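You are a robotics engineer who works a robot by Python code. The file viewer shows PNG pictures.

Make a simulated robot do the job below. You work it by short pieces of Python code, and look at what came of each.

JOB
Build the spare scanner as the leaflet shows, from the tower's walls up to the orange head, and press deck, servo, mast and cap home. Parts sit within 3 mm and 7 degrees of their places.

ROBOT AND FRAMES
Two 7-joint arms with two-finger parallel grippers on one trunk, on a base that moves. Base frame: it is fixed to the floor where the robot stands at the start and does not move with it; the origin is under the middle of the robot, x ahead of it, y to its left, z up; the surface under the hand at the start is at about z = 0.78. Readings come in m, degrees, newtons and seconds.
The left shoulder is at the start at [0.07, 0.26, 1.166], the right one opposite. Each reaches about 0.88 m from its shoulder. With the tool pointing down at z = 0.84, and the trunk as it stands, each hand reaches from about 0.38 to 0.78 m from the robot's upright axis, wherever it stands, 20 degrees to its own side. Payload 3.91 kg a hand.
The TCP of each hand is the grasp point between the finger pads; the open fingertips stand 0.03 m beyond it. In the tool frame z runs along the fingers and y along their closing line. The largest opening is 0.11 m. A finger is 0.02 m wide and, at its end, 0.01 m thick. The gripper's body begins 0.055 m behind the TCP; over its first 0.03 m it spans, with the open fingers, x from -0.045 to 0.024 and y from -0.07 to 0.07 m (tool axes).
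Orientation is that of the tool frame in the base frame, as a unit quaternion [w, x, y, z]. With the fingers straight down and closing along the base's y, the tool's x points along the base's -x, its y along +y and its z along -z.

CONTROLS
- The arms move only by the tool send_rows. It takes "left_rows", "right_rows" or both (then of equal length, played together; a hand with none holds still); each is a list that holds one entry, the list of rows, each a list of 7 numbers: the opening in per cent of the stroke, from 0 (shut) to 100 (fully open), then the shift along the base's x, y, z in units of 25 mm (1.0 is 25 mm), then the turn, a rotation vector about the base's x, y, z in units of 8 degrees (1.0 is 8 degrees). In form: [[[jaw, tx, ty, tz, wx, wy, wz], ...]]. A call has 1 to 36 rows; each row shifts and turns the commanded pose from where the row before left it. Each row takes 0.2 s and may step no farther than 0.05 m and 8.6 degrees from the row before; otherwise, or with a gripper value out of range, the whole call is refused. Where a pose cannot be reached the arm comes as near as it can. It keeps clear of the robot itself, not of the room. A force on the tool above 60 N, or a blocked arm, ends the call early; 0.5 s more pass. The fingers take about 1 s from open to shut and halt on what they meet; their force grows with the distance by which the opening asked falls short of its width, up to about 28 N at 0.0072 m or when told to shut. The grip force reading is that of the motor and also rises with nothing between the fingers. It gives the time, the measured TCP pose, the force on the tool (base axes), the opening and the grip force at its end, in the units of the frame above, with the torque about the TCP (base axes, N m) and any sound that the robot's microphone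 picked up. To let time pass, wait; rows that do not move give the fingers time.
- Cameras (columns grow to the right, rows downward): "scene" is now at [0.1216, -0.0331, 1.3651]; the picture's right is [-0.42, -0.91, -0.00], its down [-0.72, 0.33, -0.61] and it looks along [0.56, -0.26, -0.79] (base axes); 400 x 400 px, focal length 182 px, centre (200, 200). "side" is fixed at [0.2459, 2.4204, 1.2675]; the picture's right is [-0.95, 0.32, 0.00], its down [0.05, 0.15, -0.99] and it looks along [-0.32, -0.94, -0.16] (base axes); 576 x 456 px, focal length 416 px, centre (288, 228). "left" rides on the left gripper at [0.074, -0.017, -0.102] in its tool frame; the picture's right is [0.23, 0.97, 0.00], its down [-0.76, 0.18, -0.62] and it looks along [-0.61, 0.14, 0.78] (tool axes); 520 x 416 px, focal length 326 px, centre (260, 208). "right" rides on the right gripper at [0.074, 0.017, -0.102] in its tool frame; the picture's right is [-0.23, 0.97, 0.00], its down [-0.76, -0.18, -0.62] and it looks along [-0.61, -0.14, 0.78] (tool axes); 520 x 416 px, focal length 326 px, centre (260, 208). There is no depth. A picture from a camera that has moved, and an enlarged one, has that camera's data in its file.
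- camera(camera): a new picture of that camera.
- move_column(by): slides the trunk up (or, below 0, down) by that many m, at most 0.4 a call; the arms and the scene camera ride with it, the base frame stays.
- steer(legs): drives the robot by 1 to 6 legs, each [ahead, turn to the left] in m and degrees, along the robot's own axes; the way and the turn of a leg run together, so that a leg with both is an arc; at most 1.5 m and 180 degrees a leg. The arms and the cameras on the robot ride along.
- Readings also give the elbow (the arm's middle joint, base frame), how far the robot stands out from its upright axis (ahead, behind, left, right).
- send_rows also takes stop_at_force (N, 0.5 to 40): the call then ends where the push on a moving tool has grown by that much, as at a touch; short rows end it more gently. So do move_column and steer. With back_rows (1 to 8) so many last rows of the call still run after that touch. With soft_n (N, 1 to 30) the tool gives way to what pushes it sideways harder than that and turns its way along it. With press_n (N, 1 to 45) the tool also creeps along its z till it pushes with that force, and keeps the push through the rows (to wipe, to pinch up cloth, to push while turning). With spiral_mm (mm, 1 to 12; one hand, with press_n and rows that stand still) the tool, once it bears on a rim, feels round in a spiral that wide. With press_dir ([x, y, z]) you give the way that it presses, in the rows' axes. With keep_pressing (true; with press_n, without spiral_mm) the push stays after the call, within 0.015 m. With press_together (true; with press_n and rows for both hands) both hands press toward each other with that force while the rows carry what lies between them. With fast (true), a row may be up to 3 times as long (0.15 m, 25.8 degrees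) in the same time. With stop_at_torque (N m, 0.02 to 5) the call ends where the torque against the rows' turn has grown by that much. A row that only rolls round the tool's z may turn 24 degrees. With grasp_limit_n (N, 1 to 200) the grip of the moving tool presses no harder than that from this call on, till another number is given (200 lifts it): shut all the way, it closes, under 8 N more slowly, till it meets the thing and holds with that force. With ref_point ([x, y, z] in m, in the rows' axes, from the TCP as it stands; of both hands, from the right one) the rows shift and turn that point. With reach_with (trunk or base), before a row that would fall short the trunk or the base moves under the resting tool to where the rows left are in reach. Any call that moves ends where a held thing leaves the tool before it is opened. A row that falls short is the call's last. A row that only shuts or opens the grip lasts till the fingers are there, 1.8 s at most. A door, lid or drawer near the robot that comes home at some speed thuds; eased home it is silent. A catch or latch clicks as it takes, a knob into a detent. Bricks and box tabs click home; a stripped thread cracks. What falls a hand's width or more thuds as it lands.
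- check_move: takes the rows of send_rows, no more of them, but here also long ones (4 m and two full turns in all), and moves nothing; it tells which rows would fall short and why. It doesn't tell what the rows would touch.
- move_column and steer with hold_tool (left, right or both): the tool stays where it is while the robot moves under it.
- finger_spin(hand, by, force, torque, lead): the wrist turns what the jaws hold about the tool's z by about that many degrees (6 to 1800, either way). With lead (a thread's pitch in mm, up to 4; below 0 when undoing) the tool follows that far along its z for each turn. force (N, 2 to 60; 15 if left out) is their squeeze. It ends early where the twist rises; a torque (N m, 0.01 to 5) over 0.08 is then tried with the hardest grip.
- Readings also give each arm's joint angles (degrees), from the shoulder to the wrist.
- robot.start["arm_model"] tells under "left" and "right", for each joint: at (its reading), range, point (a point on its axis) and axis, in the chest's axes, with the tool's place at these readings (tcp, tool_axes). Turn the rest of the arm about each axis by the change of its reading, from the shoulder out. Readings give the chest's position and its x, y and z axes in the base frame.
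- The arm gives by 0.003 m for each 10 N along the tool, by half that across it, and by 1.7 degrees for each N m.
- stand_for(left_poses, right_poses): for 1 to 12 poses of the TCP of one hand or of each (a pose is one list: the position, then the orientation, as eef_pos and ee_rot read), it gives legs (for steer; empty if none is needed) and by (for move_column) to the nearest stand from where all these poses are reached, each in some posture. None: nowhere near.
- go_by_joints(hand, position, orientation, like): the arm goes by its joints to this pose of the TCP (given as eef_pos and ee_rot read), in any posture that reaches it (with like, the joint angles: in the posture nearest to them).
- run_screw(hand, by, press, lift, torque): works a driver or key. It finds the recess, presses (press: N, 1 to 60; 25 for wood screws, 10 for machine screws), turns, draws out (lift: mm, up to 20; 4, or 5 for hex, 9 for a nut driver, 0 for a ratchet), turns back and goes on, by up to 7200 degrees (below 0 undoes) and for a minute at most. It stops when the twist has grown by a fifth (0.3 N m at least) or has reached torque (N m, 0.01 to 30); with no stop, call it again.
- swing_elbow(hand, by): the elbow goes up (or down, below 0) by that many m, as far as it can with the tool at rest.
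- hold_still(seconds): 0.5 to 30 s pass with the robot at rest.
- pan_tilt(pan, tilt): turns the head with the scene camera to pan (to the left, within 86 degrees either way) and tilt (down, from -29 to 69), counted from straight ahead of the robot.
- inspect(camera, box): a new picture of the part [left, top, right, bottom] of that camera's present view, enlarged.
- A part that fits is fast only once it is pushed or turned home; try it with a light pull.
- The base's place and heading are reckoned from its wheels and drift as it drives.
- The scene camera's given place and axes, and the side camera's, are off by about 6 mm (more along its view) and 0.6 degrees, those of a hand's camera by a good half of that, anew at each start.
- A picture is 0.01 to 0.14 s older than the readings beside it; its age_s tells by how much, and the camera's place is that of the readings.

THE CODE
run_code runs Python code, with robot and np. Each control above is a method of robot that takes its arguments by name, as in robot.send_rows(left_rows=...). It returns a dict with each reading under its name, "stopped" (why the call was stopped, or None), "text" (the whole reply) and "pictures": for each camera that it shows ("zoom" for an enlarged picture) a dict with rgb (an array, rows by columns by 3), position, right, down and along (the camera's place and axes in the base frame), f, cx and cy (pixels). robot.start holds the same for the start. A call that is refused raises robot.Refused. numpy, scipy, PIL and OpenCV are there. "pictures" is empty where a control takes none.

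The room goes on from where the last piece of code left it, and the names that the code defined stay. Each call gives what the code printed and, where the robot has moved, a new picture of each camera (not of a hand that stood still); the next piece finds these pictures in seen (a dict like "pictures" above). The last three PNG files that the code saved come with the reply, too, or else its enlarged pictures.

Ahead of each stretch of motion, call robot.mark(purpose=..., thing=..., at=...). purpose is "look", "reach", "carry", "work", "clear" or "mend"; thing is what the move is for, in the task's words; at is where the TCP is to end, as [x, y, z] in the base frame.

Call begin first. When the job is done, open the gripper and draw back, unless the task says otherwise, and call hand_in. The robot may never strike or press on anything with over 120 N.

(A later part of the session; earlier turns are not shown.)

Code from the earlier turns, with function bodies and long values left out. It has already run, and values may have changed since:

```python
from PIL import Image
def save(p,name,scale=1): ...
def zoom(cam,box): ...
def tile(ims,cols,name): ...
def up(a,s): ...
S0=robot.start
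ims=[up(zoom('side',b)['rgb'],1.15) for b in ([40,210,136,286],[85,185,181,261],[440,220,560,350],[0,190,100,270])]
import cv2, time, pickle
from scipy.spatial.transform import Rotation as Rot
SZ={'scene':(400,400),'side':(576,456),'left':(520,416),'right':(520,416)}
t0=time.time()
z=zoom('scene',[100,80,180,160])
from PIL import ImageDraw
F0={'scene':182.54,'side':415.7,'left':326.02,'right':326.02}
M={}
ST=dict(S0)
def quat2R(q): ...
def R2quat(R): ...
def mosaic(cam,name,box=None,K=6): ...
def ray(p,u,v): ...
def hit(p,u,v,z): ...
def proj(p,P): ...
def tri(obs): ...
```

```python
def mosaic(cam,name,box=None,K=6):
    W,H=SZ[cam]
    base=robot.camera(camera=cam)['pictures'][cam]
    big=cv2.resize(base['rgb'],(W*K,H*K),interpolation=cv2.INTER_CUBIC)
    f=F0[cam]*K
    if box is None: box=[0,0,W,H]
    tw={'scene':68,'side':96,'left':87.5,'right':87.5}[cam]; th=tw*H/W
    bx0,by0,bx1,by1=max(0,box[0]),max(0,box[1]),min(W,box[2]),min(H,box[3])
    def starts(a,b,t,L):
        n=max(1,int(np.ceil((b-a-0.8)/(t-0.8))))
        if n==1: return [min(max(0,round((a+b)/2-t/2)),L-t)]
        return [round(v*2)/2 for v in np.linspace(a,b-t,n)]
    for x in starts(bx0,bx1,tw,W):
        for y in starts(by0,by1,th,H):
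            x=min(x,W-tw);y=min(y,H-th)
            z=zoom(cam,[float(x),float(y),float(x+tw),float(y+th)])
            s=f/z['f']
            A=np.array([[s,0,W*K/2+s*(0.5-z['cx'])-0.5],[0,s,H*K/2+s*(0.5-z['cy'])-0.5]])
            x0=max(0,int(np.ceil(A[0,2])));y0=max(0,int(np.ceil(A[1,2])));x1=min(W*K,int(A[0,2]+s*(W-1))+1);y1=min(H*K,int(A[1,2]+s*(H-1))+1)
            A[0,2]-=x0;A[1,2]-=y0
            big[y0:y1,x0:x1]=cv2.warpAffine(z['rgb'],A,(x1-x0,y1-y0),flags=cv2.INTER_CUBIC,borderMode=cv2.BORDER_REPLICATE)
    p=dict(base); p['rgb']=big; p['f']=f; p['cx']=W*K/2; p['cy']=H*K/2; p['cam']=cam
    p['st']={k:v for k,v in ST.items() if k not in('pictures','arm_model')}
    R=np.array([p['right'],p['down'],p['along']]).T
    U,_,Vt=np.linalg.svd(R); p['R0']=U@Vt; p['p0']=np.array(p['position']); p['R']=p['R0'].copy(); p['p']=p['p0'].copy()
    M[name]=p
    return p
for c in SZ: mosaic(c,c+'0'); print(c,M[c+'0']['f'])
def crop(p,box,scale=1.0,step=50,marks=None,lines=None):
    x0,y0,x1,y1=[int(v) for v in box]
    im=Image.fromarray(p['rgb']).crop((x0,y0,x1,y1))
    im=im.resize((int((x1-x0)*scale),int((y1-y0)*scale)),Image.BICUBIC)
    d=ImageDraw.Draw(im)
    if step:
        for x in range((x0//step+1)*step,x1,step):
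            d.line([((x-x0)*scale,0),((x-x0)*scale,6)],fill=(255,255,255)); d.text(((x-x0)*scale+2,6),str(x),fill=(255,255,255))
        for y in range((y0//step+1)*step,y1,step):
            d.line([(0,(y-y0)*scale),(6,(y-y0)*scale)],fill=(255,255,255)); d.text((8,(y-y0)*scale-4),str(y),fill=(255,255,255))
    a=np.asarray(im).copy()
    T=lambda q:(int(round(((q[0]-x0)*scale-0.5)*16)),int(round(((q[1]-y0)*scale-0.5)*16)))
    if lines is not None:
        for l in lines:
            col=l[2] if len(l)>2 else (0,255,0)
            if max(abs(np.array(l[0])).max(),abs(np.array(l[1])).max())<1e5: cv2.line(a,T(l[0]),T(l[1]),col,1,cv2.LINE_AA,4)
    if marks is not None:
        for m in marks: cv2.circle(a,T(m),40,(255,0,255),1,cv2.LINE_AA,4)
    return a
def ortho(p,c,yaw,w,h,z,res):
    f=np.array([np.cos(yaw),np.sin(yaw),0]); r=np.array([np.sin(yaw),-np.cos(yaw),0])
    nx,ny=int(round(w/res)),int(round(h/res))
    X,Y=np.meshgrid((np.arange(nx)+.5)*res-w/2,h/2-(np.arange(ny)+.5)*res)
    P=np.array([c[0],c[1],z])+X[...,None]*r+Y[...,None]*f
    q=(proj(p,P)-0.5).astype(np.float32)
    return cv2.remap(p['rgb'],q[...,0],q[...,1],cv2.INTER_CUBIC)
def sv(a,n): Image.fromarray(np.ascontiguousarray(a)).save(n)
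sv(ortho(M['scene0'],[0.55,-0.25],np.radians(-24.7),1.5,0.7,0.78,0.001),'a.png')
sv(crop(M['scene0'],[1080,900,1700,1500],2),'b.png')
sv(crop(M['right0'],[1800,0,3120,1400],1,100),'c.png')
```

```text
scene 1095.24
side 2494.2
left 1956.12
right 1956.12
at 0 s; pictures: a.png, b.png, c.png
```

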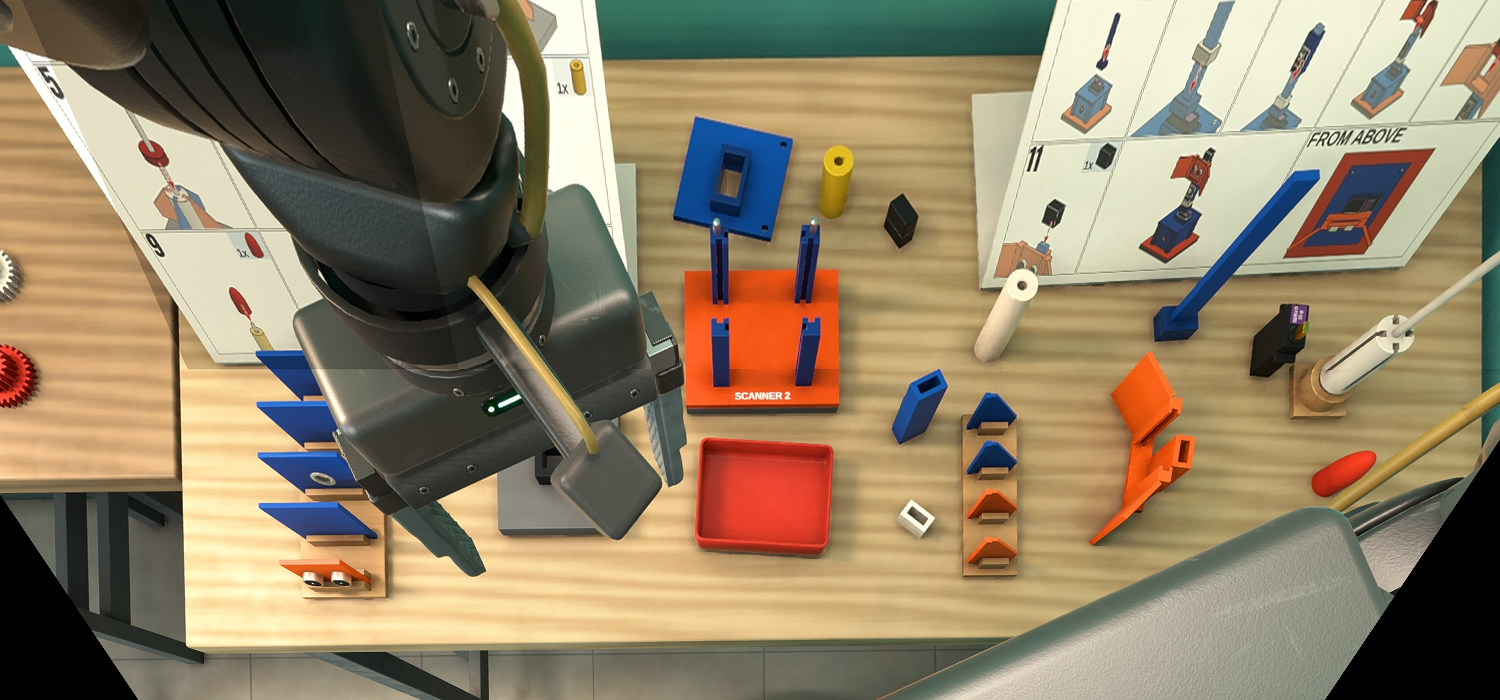

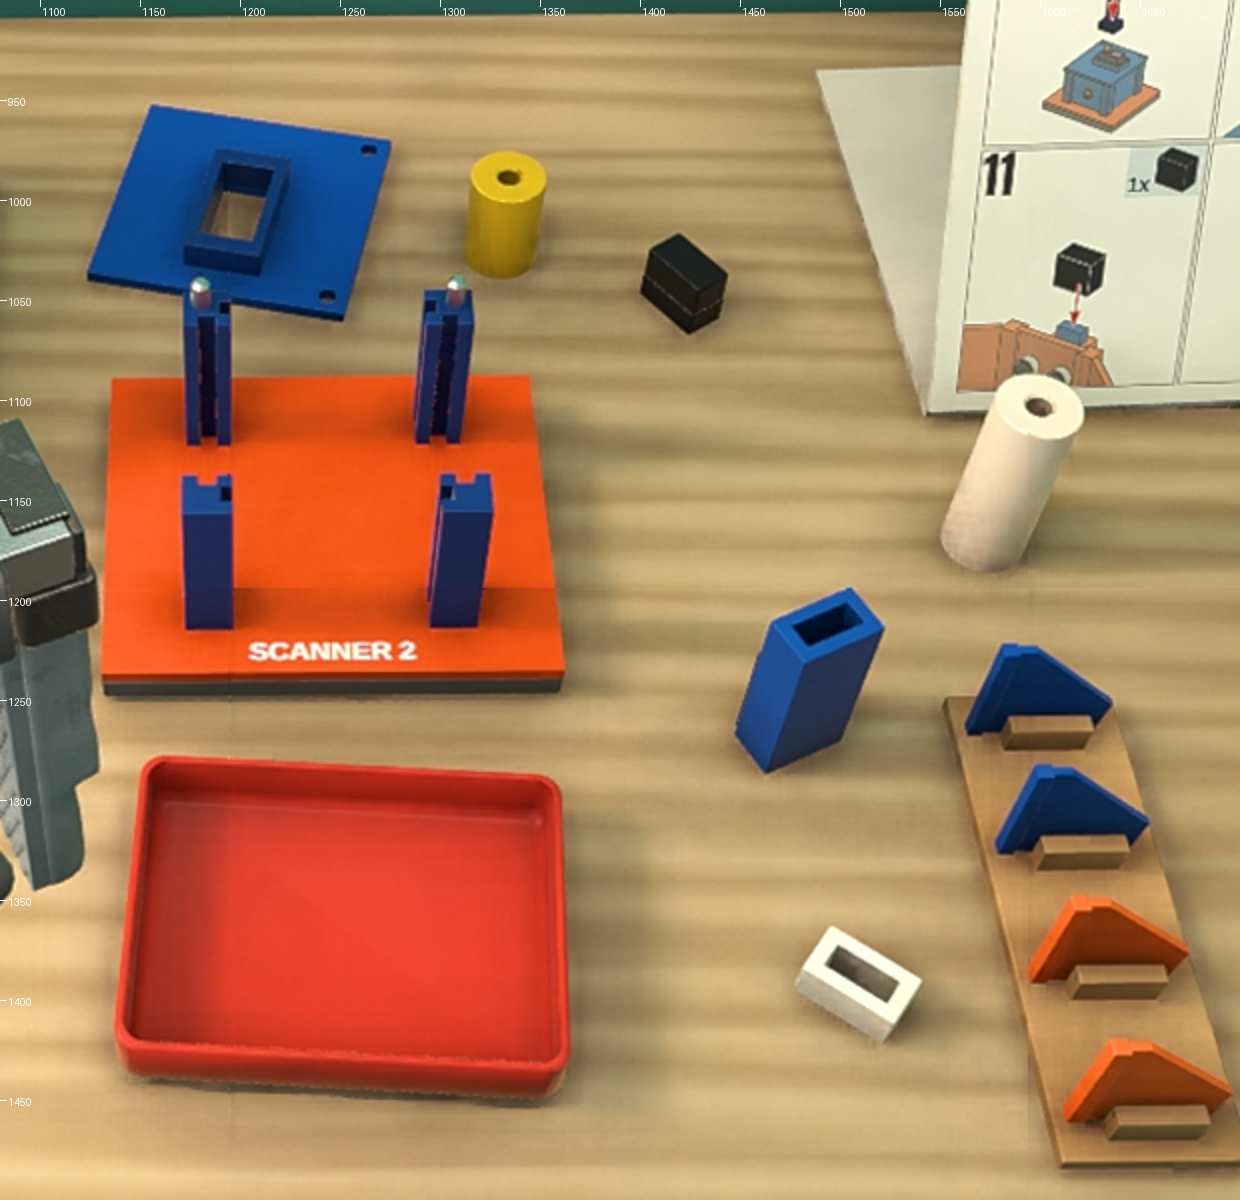

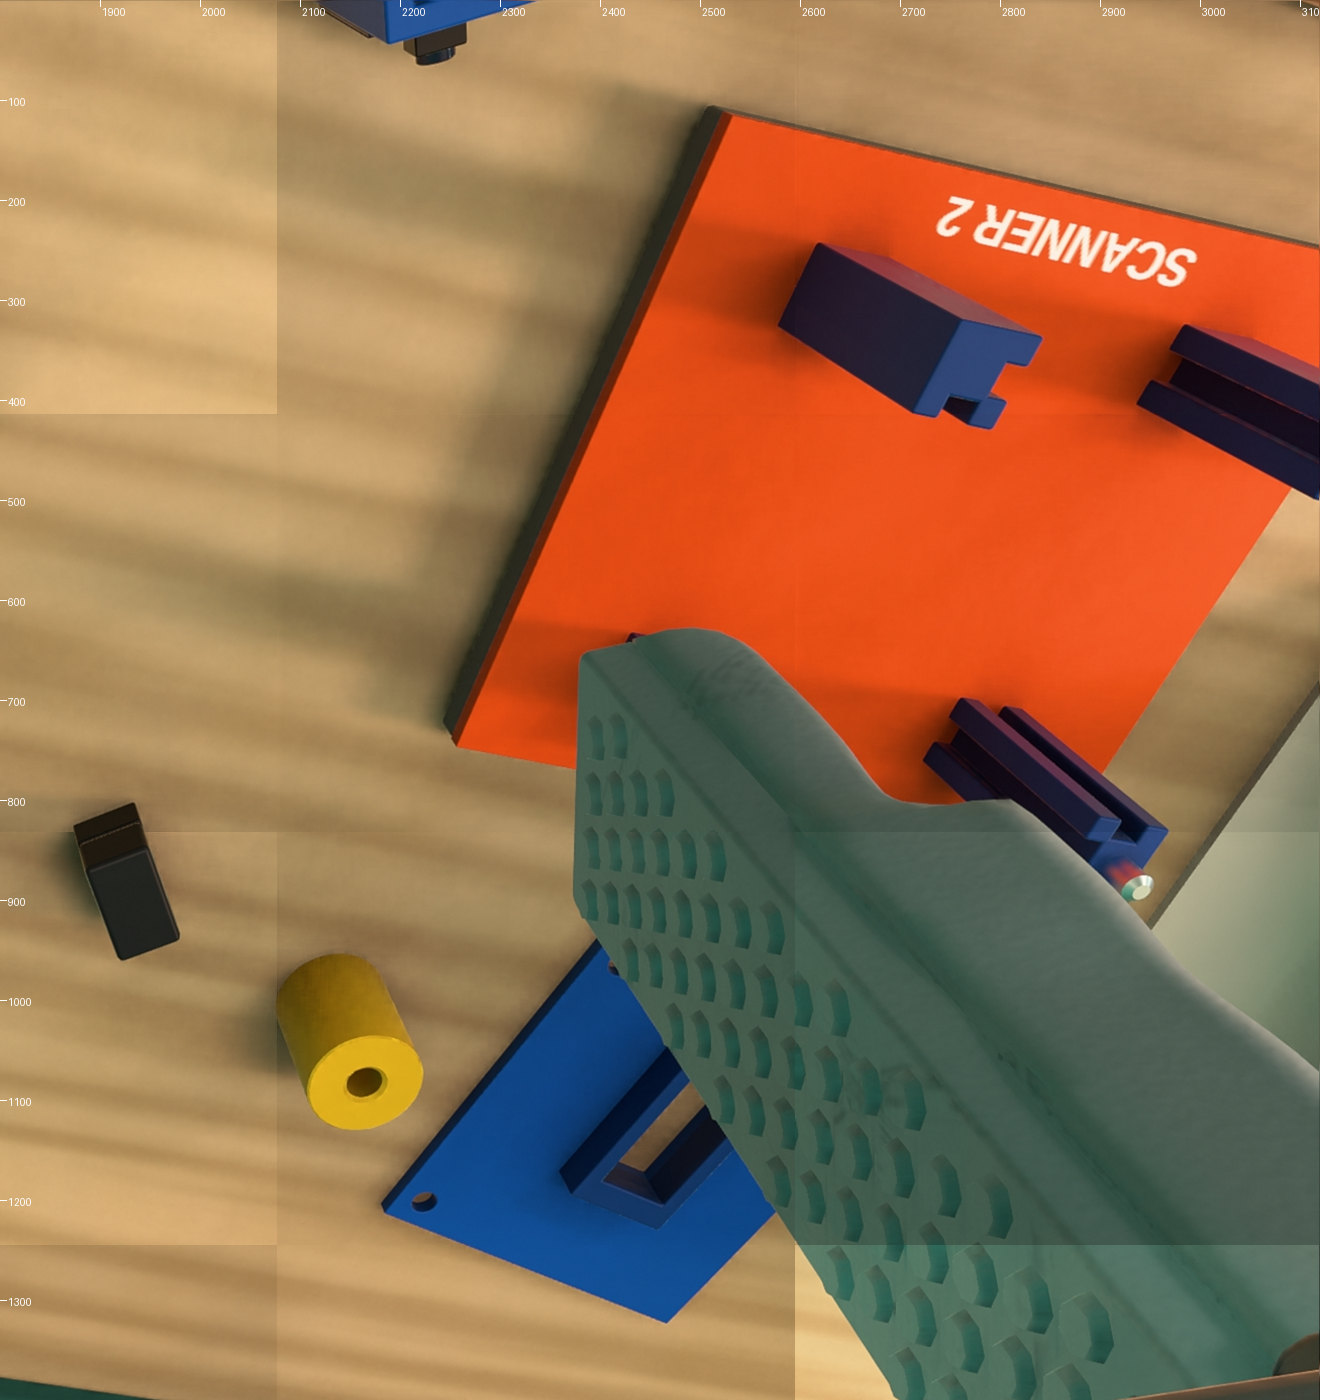

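```python
np.set_printoptions(precision=4,suppress=True,linewidth=160)
s0,r0,l0,d0=M['scene0'],M['right0'],M['left0'],M['side0']
for n,a,b in [('FRtop',(1362.5,1237),(2533,114)),('RRtop',(1345,1088),(2257,746)),('postFRtop',(1326.5,1155.5),(2762,320)),('postFRbot',(1319.5,1213.5),(2618,243)),('pinL',(1180,1041.5),(2941,888)),('deckFR',(1276,970.5),(2184,1212)),('deckFL',(1155.5,952),(2467,1323)),('yel',(1334.5,988.5),(2165,1082))]:
    print(n,*tri([(s0,*a),(r0,*b)]))
sv(crop(d0,[300,1330,860,1620],2.5),'a.png')
sv(crop(s0,[380,1140,680,1560],3),'b.png')
sv(crop(l0,[0,0,2600,1700],0.55,100),'c.png')
```

```text
FRtop [ 0.4465 -0.2951  0.807 ] [array([0.4, 0.4]), array([0.8, 1.8])]
RRtop [ 0.5618 -0.3471  0.8094] [array([0.5, 0.7]), array([1.1, 2.4])]
postFRtop [ 0.4732 -0.278   0.8659] [array([0.6, 0.7]), array([1.3, 2.9])]
postFRbot [ 0.4725 -0.2784  0.8093] [array([0.6, 0.6]), array([1.2, 2.6])]
pinL [ 0.588  -0.2336  0.8767] [array([0.4, 0.7]), array([1. , 2.3])]
deckFR [ 0.7012 -0.3653  0.8   ] [array([0.7, 1.5]), array([1.7, 4.4])]
deckFL [ 0.7597 -0.2881  0.8009] [array([0.7, 1.6]), array([1.7, 4.5])]
yel [ 0.6326 -0.3757  0.8327] [array([0.7, 1.3]), array([1.7, 4.1])]
at 0 s; pictures: a.png, b.png, c.png
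```

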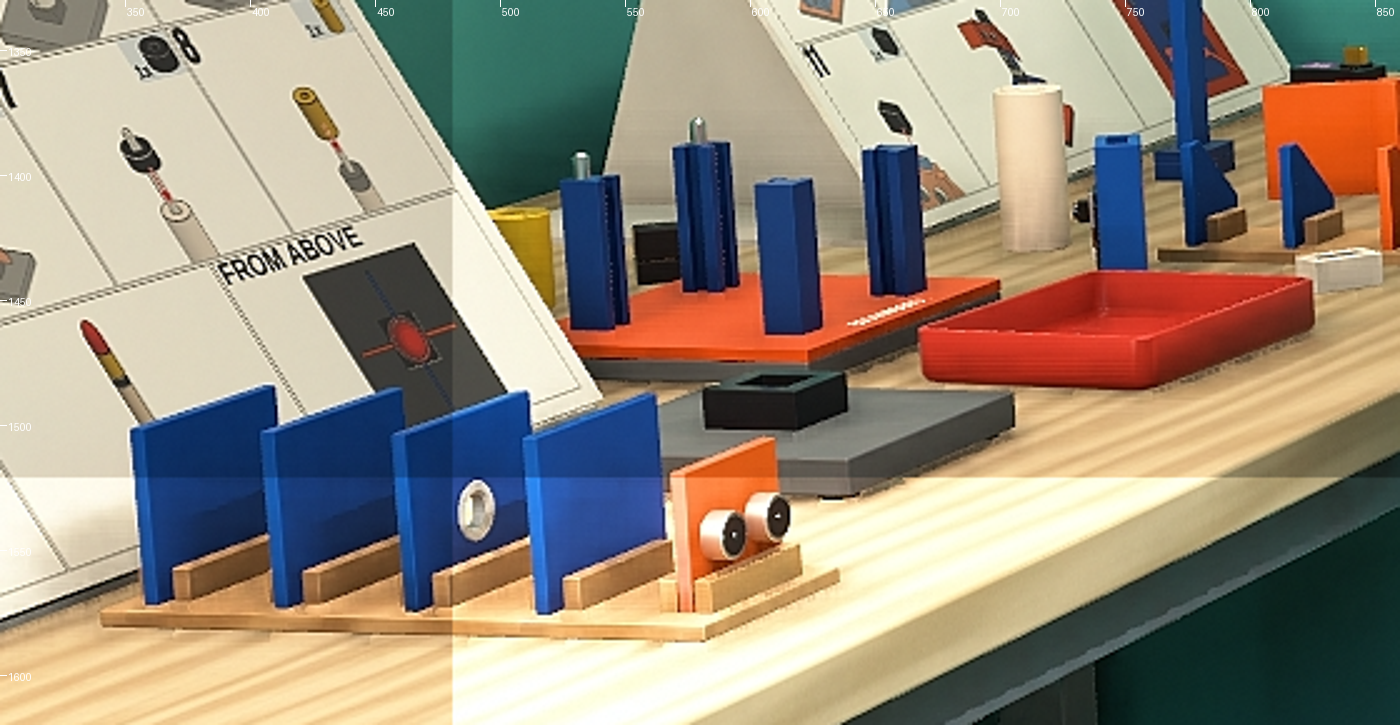

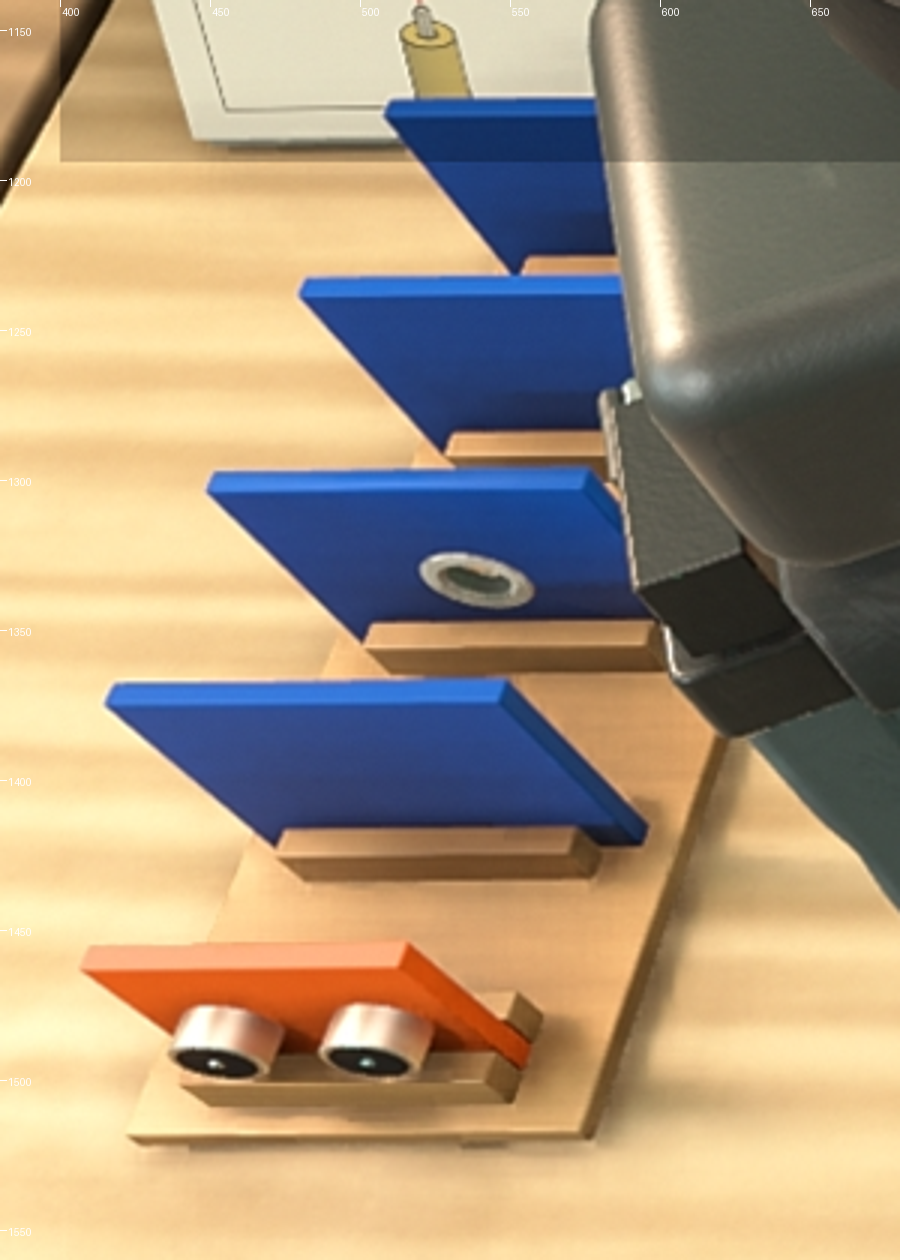

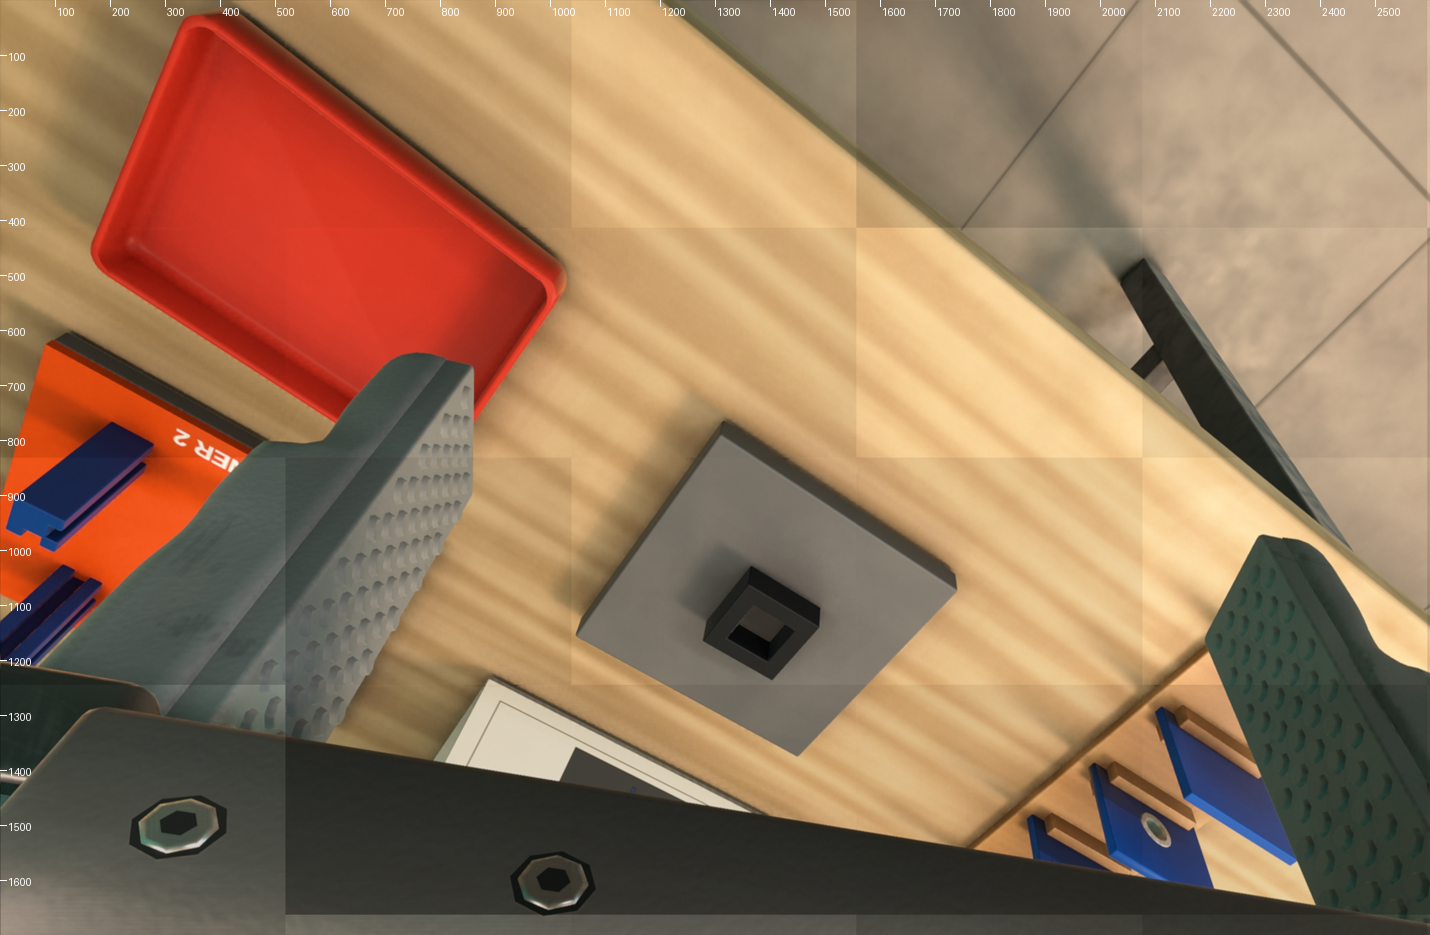

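```python
src=r'''
import numpy as np, cv2
from scipy.spatial.transform import Rotation as Rot
from scipy.ndimage import gaussian_filter1d
# parameters: mm and degrees
PV={};PM={};PS={}
def par(n,v,s,force=False):
    if n in PV and not force: return
    PV[n]=np.array(v,float).ravel().copy();PM[n]=PV[n].copy();PS[n]=np.ones(len(PV[n]))*np.array(s,float)
def rv(w):
    w=np.radians(w);a=np.sqrt(w@w)
    if a<1e-12: return np.eye(3)
    k=w/a;K=np.array([[0,-k[2],k[1]],[k[2],0,-k[0]],[-k[1],k[0],0]]);return np.eye(3)+np.sin(a)*K+(1-np.cos(a))*K@K
def Rz(a): return rv(np.array([0,0,a],float))
def Ry(a): return rv(np.array([0,a,0],float))
def Rx(a): return rv(np.array([a,0,0],float))
def mount(h):
    s=1 if h=='left' else -1
    pos=np.array([0.074,-0.017*s,-0.102])
    return MOUNT.get(h,(pos,None))
def regpic(n,epoch=None):
    p=M[n];c=p['cam'];p['epoch']=epoch
    par('cal_'+c,np.zeros(6),[2.5,2.5,3.5,.3,.3,.3] if c in('left','right') else [5,5,8,.5,.5,.5])
    par('pic_'+n,np.zeros(6),PICSIG[c])
    if epoch: par('ep_'+epoch,np.zeros(3),[15,15,1.5])
PICSIG={'left':[.3,.3,.3,.1,.1,.1],'right':[.3,.3,.3,.1,.1,.1],'scene':[.3,.3,.3,.05,.05,.05],'side':[.01,.01,.01,.001,.001,.001]}
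def picdeps(n):
    p=M[n];return ['cal_'+p['cam'],'pic_'+n]+(['ep_'+p['epoch']] if p['epoch'] else [])
def toolpose(n,V=None):
    V=V or PV;p=M[n];c=p['cam'];e=V['pic_'+n];mp,mR=MOUNT[c]
    R=p['R0']@mR.T;t=p['p0']-R@mp
    R=rv(e[3:])@R;t=t+e[:3]/1000
    if p['epoch']:
        e=V['ep_'+p['epoch']];Q=Rz(e[2]);R=Q@R;t=Q@t+np.array([e[0],e[1],0])/1000
    return R,t
def campose(n,V=None):
    V=V or PV;p=M[n];c=p['cam'];k=V['cal_'+c]
    if c in MOUNT:
        R,t=toolpose(n,V);mp,mR=MOUNT[c];t=t+R@mp;R=R@mR
    else:
        e=V['pic_'+n];R=rv(e[3:])@p['R0'];t=p['p0']+e[:3]/1000
        if p['epoch']:
            e=V['ep_'+p['epoch']];Q=Rz(e[2]);R=Q@R;t=Q@t+np.array([e[0],e[1],0])/1000
    return R@rv(k[3:]),t+R@k[:3]/1000
def sync():
    for n in M:
        if 'pic_'+n in PV: M[n]['R'],M[n]['p']=campose(n)
def pj(n,P,V=None):
    R,t=campose(n,V);p=M[n];q=(P-t)@R
    return np.stack([p['cx']+p['f']*q[...,0]/q[...,2],p['cy']+p['f']*q[...,1]/q[...,2]],-1)
BL={}
COV={}
def solve(it=5,only=None,verbose=False):
    bl={k:b for k,b in BL.items() if only is None or any(d in only for d in b['deps'])}
    names=sorted({d for b in bl.values() for d in b['deps'] if only is None or d in only})
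    off={};n=0
    for k in names: off[k]=n;n+=len(PV[k])
    for _ in range(it):
        H=np.zeros((n,n));g=np.zeros(n)
        for k in names:
            i=np.arange(off[k],off[k]+len(PV[k]));H[i,i]+=1/PS[k]**2;g[i]+=(PV[k]-PM[k])/PS[k]**2
        for key,b in bl.items():
            r=b['f'](PV);J=[];ix=[]
            if len(r)==0: continue
            for d in dict.fromkeys(b['deps']):
                if d not in off: continue
                for j in range(len(PV[d])):
                    if PS[d][j]<1e-4: continue
                    o=PV[d][j];PV[d][j]=o+1e-3;J.append((b['f'](PV)-r)/1e-3);PV[d][j]=o;ix.append(off[d]+j)
            if not ix: continue
            J=np.array(J).T;w=b.get('w',1)/(1+(r/b.get('c',2.))**2)/b['sig']**2
            H[np.ix_(ix,ix)]+=J.T@(J*w[:,None]);g[ix]+=J.T@(w*r)
        dx=-np.linalg.solve(H,g)
        for k in names: PV[k]+=dx[off[k]:off[k]+len(PV[k])]
        if abs(dx).max()<2e-3: break
    C=np.linalg.inv(H);sd=np.sqrt(np.diag(C))
    for k in names: COV[k]=sd[off[k]:off[k]+len(PV[k])]
    COV['_full']=(C,off)
    sync()
    if verbose:
        for key,b in bl.items():
            r=b['f'](PV)
            if len(r): print(key,len(r),'med %.2f'%np.median(abs(r)),'in %.2f'%np.mean(abs(r)<2))
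def show(*ks):
    for k in ks: print(k,np.round(PV[k],2),'+-',np.round(COV.get(k,PS[k]),2))
def freept(name,obs,sig=1.5):
    X,_=tri([(M[n],u,v) for n,u,v in obs]);par('pt_'+name,X*1000,100,True)
    for n,u,v in obs:
        BL[('pt',name,n)]=dict(deps=picdeps(n)+['pt_'+name],sig=sig,c=4.,f=lambda V,n=n,uv=np.array([u,v]):pj(n,V['pt_'+name]/1000,V)-uv)
'''
exec(src)
MOUNT={}
for h in('left','right'):
    Rt=quat2R(S0[h+'_ee_rot']);p=M[h+'0']
    print(h,Rt.T@(p['p0']-S0[h+'_eef_pos']));print((Rt.T@p['R0']).T)
print(S0['left_ee_rot'],S0['right_ee_rot'],S0['left_eef_pos'])
```

```text
left [ 0.0725 -0.0172 -0.1038]
[[ 0.23    0.9732  0.0018]
 [-0.7607  0.1809 -0.6233]
 [-0.607   0.142   0.7819]]
right [ 0.0734  0.015  -0.1012]
[[-0.2287  0.9735 -0.0038]
 [-0.7632 -0.1818 -0.62  ]
 [-0.6043 -0.1389  0.7846]]
[0.0, 0.001, 1.0, 0.001] [0.001, -0.001, 1.0, -0.001] [0.3154, -0.0222, 1.0725]
at 0 s; pictures: none, as the robot has not moved
```

```python
for h,s in(('left',1),('right',-1)):
    al=np.array([-0.6067,0.1412*s,0.7823]);al/=np.linalg.norm(al)
    ri=np.cross(al,[0,0,1]);ri/=np.linalg.norm(ri);dn=np.cross(al,ri)
    MOUNT[h]=(np.array([0.0737,-0.0171*s,-0.102]),np.array([ri,dn,al]).T);print(MOUNT[h][1].T)
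PICSIG.update(left=[.6,.6,.6,.1,.1,.1],right=[.6,.6,.6,.1,.1,.1],scene=[.7,.7,.7,.1,.1,.1])
for n in M: regpic(n,'A' if n!='side0' else 'A')
PS['ep_A'][:]=1e-5
P={'FRtop':[('scene0',1362.5,1237),('right0',2533,114),('side0',700,1442),('left0',83.6,627.3)],
'RRtop':[('scene0',1345,1088),('right0',2257,746)],
'FLtop':[('scene0',1130.5,1239),('side0',622.8,1470)],
'postFRtop':[('scene0',1326.5,1155.5),('right0',2762,320),('side0',666.8,1388.4),('left0',31,912.7)],
'postFRbot':[('scene0',1319.5,1213.5),('right0',2618,243),('side0',670.8,1446.4),('left0',203.6,767.3)],
'pinL':[('scene0',1180,1041.5),('right0',2941,888),('side0',532.4,1390.4)],
'pinR':[('scene0',1308.5,1040.5),('side0',579.2,1376.8)],
'deckFR':[('scene0',1276,970.5),('right0',2184,1212)],'deckFL':[('scene0',1155.5,952),('right0',2467,1323)],'yel':[('scene0',1334.5,988.5),('right0',2165,1082)],
'w1R':[('scene0',546.3,1373.7),('side0',562.8,1487.6),('left0',2161.8,1445.5)],'w1L':[('scene0',414.7,1375),('side0',514.8,1504.8)],
'w2R':[('scene0',574.3,1302.3),('side0',511.6,1486.4)],'w2L':[('scene0',448.7,1303.7),('side0',462,1504)],
'w3L':[('scene0',479.3,1239),('side0',409.6,1503)],'w4L':[('scene0',508,1179),('side0',357.6,1502)],
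'sR':[('scene0',513.3,1462.7),('side0',610,1504.8)],'sL':[('scene0',406.3,1464),('side0',574,1520)],
'gR':[('left0',1316.4,785.5),('side0',705.6,1487.2)],'gL':[('left0',1740,1071),('side0',638.8,1514.4)]}
for k,o in P.items(): freept(k,o)
for b in BL.values(): b['c']=50
solve(15)
for b in BL.values(): b['c']=4
solve(10)
print(max(abs(b['f'](PV)).max() for b in BL.values()))
show(*[k for k in PV if k[:3] in('cal','pt_')])
sv(crop(s0,[1720,960,2200,1480],2.6),'a.png')
sv(crop(r0,[0,0,1000,560],1.4),'b.png')
sv(crop(d0,[700,1200,980,1480],4),'c.png')
```

```text
[[ 0.2267  0.974  -0.    ]
 [-0.7619  0.1773 -0.6229]
 [-0.6067  0.1412  0.7823]]
[[-0.2267  0.974   0.    ]
 [-0.7619 -0.1773 -0.6229]
 [-0.6067 -0.1412  0.7823]]
1.5785135557796366
cal_scene [-2.33  1.63  0.01 -0.21 -0.17 -0.11] +- [3.81 3.39 3.25 0.29 0.31 0.19]
cal_side [-1.3  -1.06 -1.8   0.06 -0.17 -0.03] +- [4.68 4.78 7.64 0.19 0.12 0.36]
cal_left [-0.83 -1.28 -1.73 -0.06 -0.13 -0.01] +- [2.21 2.01 2.55 0.25 0.25 0.18]
cal_right [ 0.65  0.72  0.88 -0.   -0.02 -0.1 ] +- [2.25 2.08 2.74 0.24 0.27 0.24]
pt_FRtop [ 448.95 -292.48  799.14] +- [2.74 2.51 3.77]
pt_RRtop [ 566.9  -344.93  799.82] +- [3.31 2.73 4.3 ]
pt_FLtop [ 509.15 -157.55  798.79] +- [2.95 2.6  3.69]
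pt_postFRtop [ 476.12 -274.76  858.61] +- [2.7  2.39 3.39]
pt_postFRbot [ 475.42 -274.94  799.72] +- [2.82 2.49 3.79]
pt_pinL [ 592.65 -229.76  869.72] +- [3.16 2.52 3.48]
pt_pinR [ 558.35 -305.14  869.76] +- [3.23 2.93 3.72]
pt_deckFR [ 709.15 -363.32  789.37] +- [4.62 3.   4.98]
pt_deckFL [ 767.84 -284.72  791.01] +- [5.08 2.96 4.98]
pt_yel [ 639.25 -373.91  822.88] +- [3.86 2.83 4.41]
pt_w1R [523.66 169.4  846.92] +- [2.69 3.15 3.  ]
pt_w1L [551.76 233.33 846.74] +- [2.73 3.48 3.  ]
pt_w2R [564.48 151.61 846.84] +- [2.78 3.16 3.08]
pt_w2L [592.89 215.51 846.54] +- [2.79 3.4  3.04]
pt_w3L [633.76 197.92 846.45] +- [2.86 3.34 3.08]
pt_w4L [674.71 179.89 846.45] +- [2.93 3.31 3.15]
pt_sR [485.4  194.11 834.29] +- [2.66 3.35 3.08]
pt_sL [507.81 244.7  833.66] +- [2.69 3.56 3.01]
pt_gR [427.93 -50.35 797.35] +- [2.64 2.34 3.62]
pt_gL [476.66  56.15 796.66] +- [2.7  2.72 3.32]
at 0 s; pictures: a.png, b.png, c.png
```

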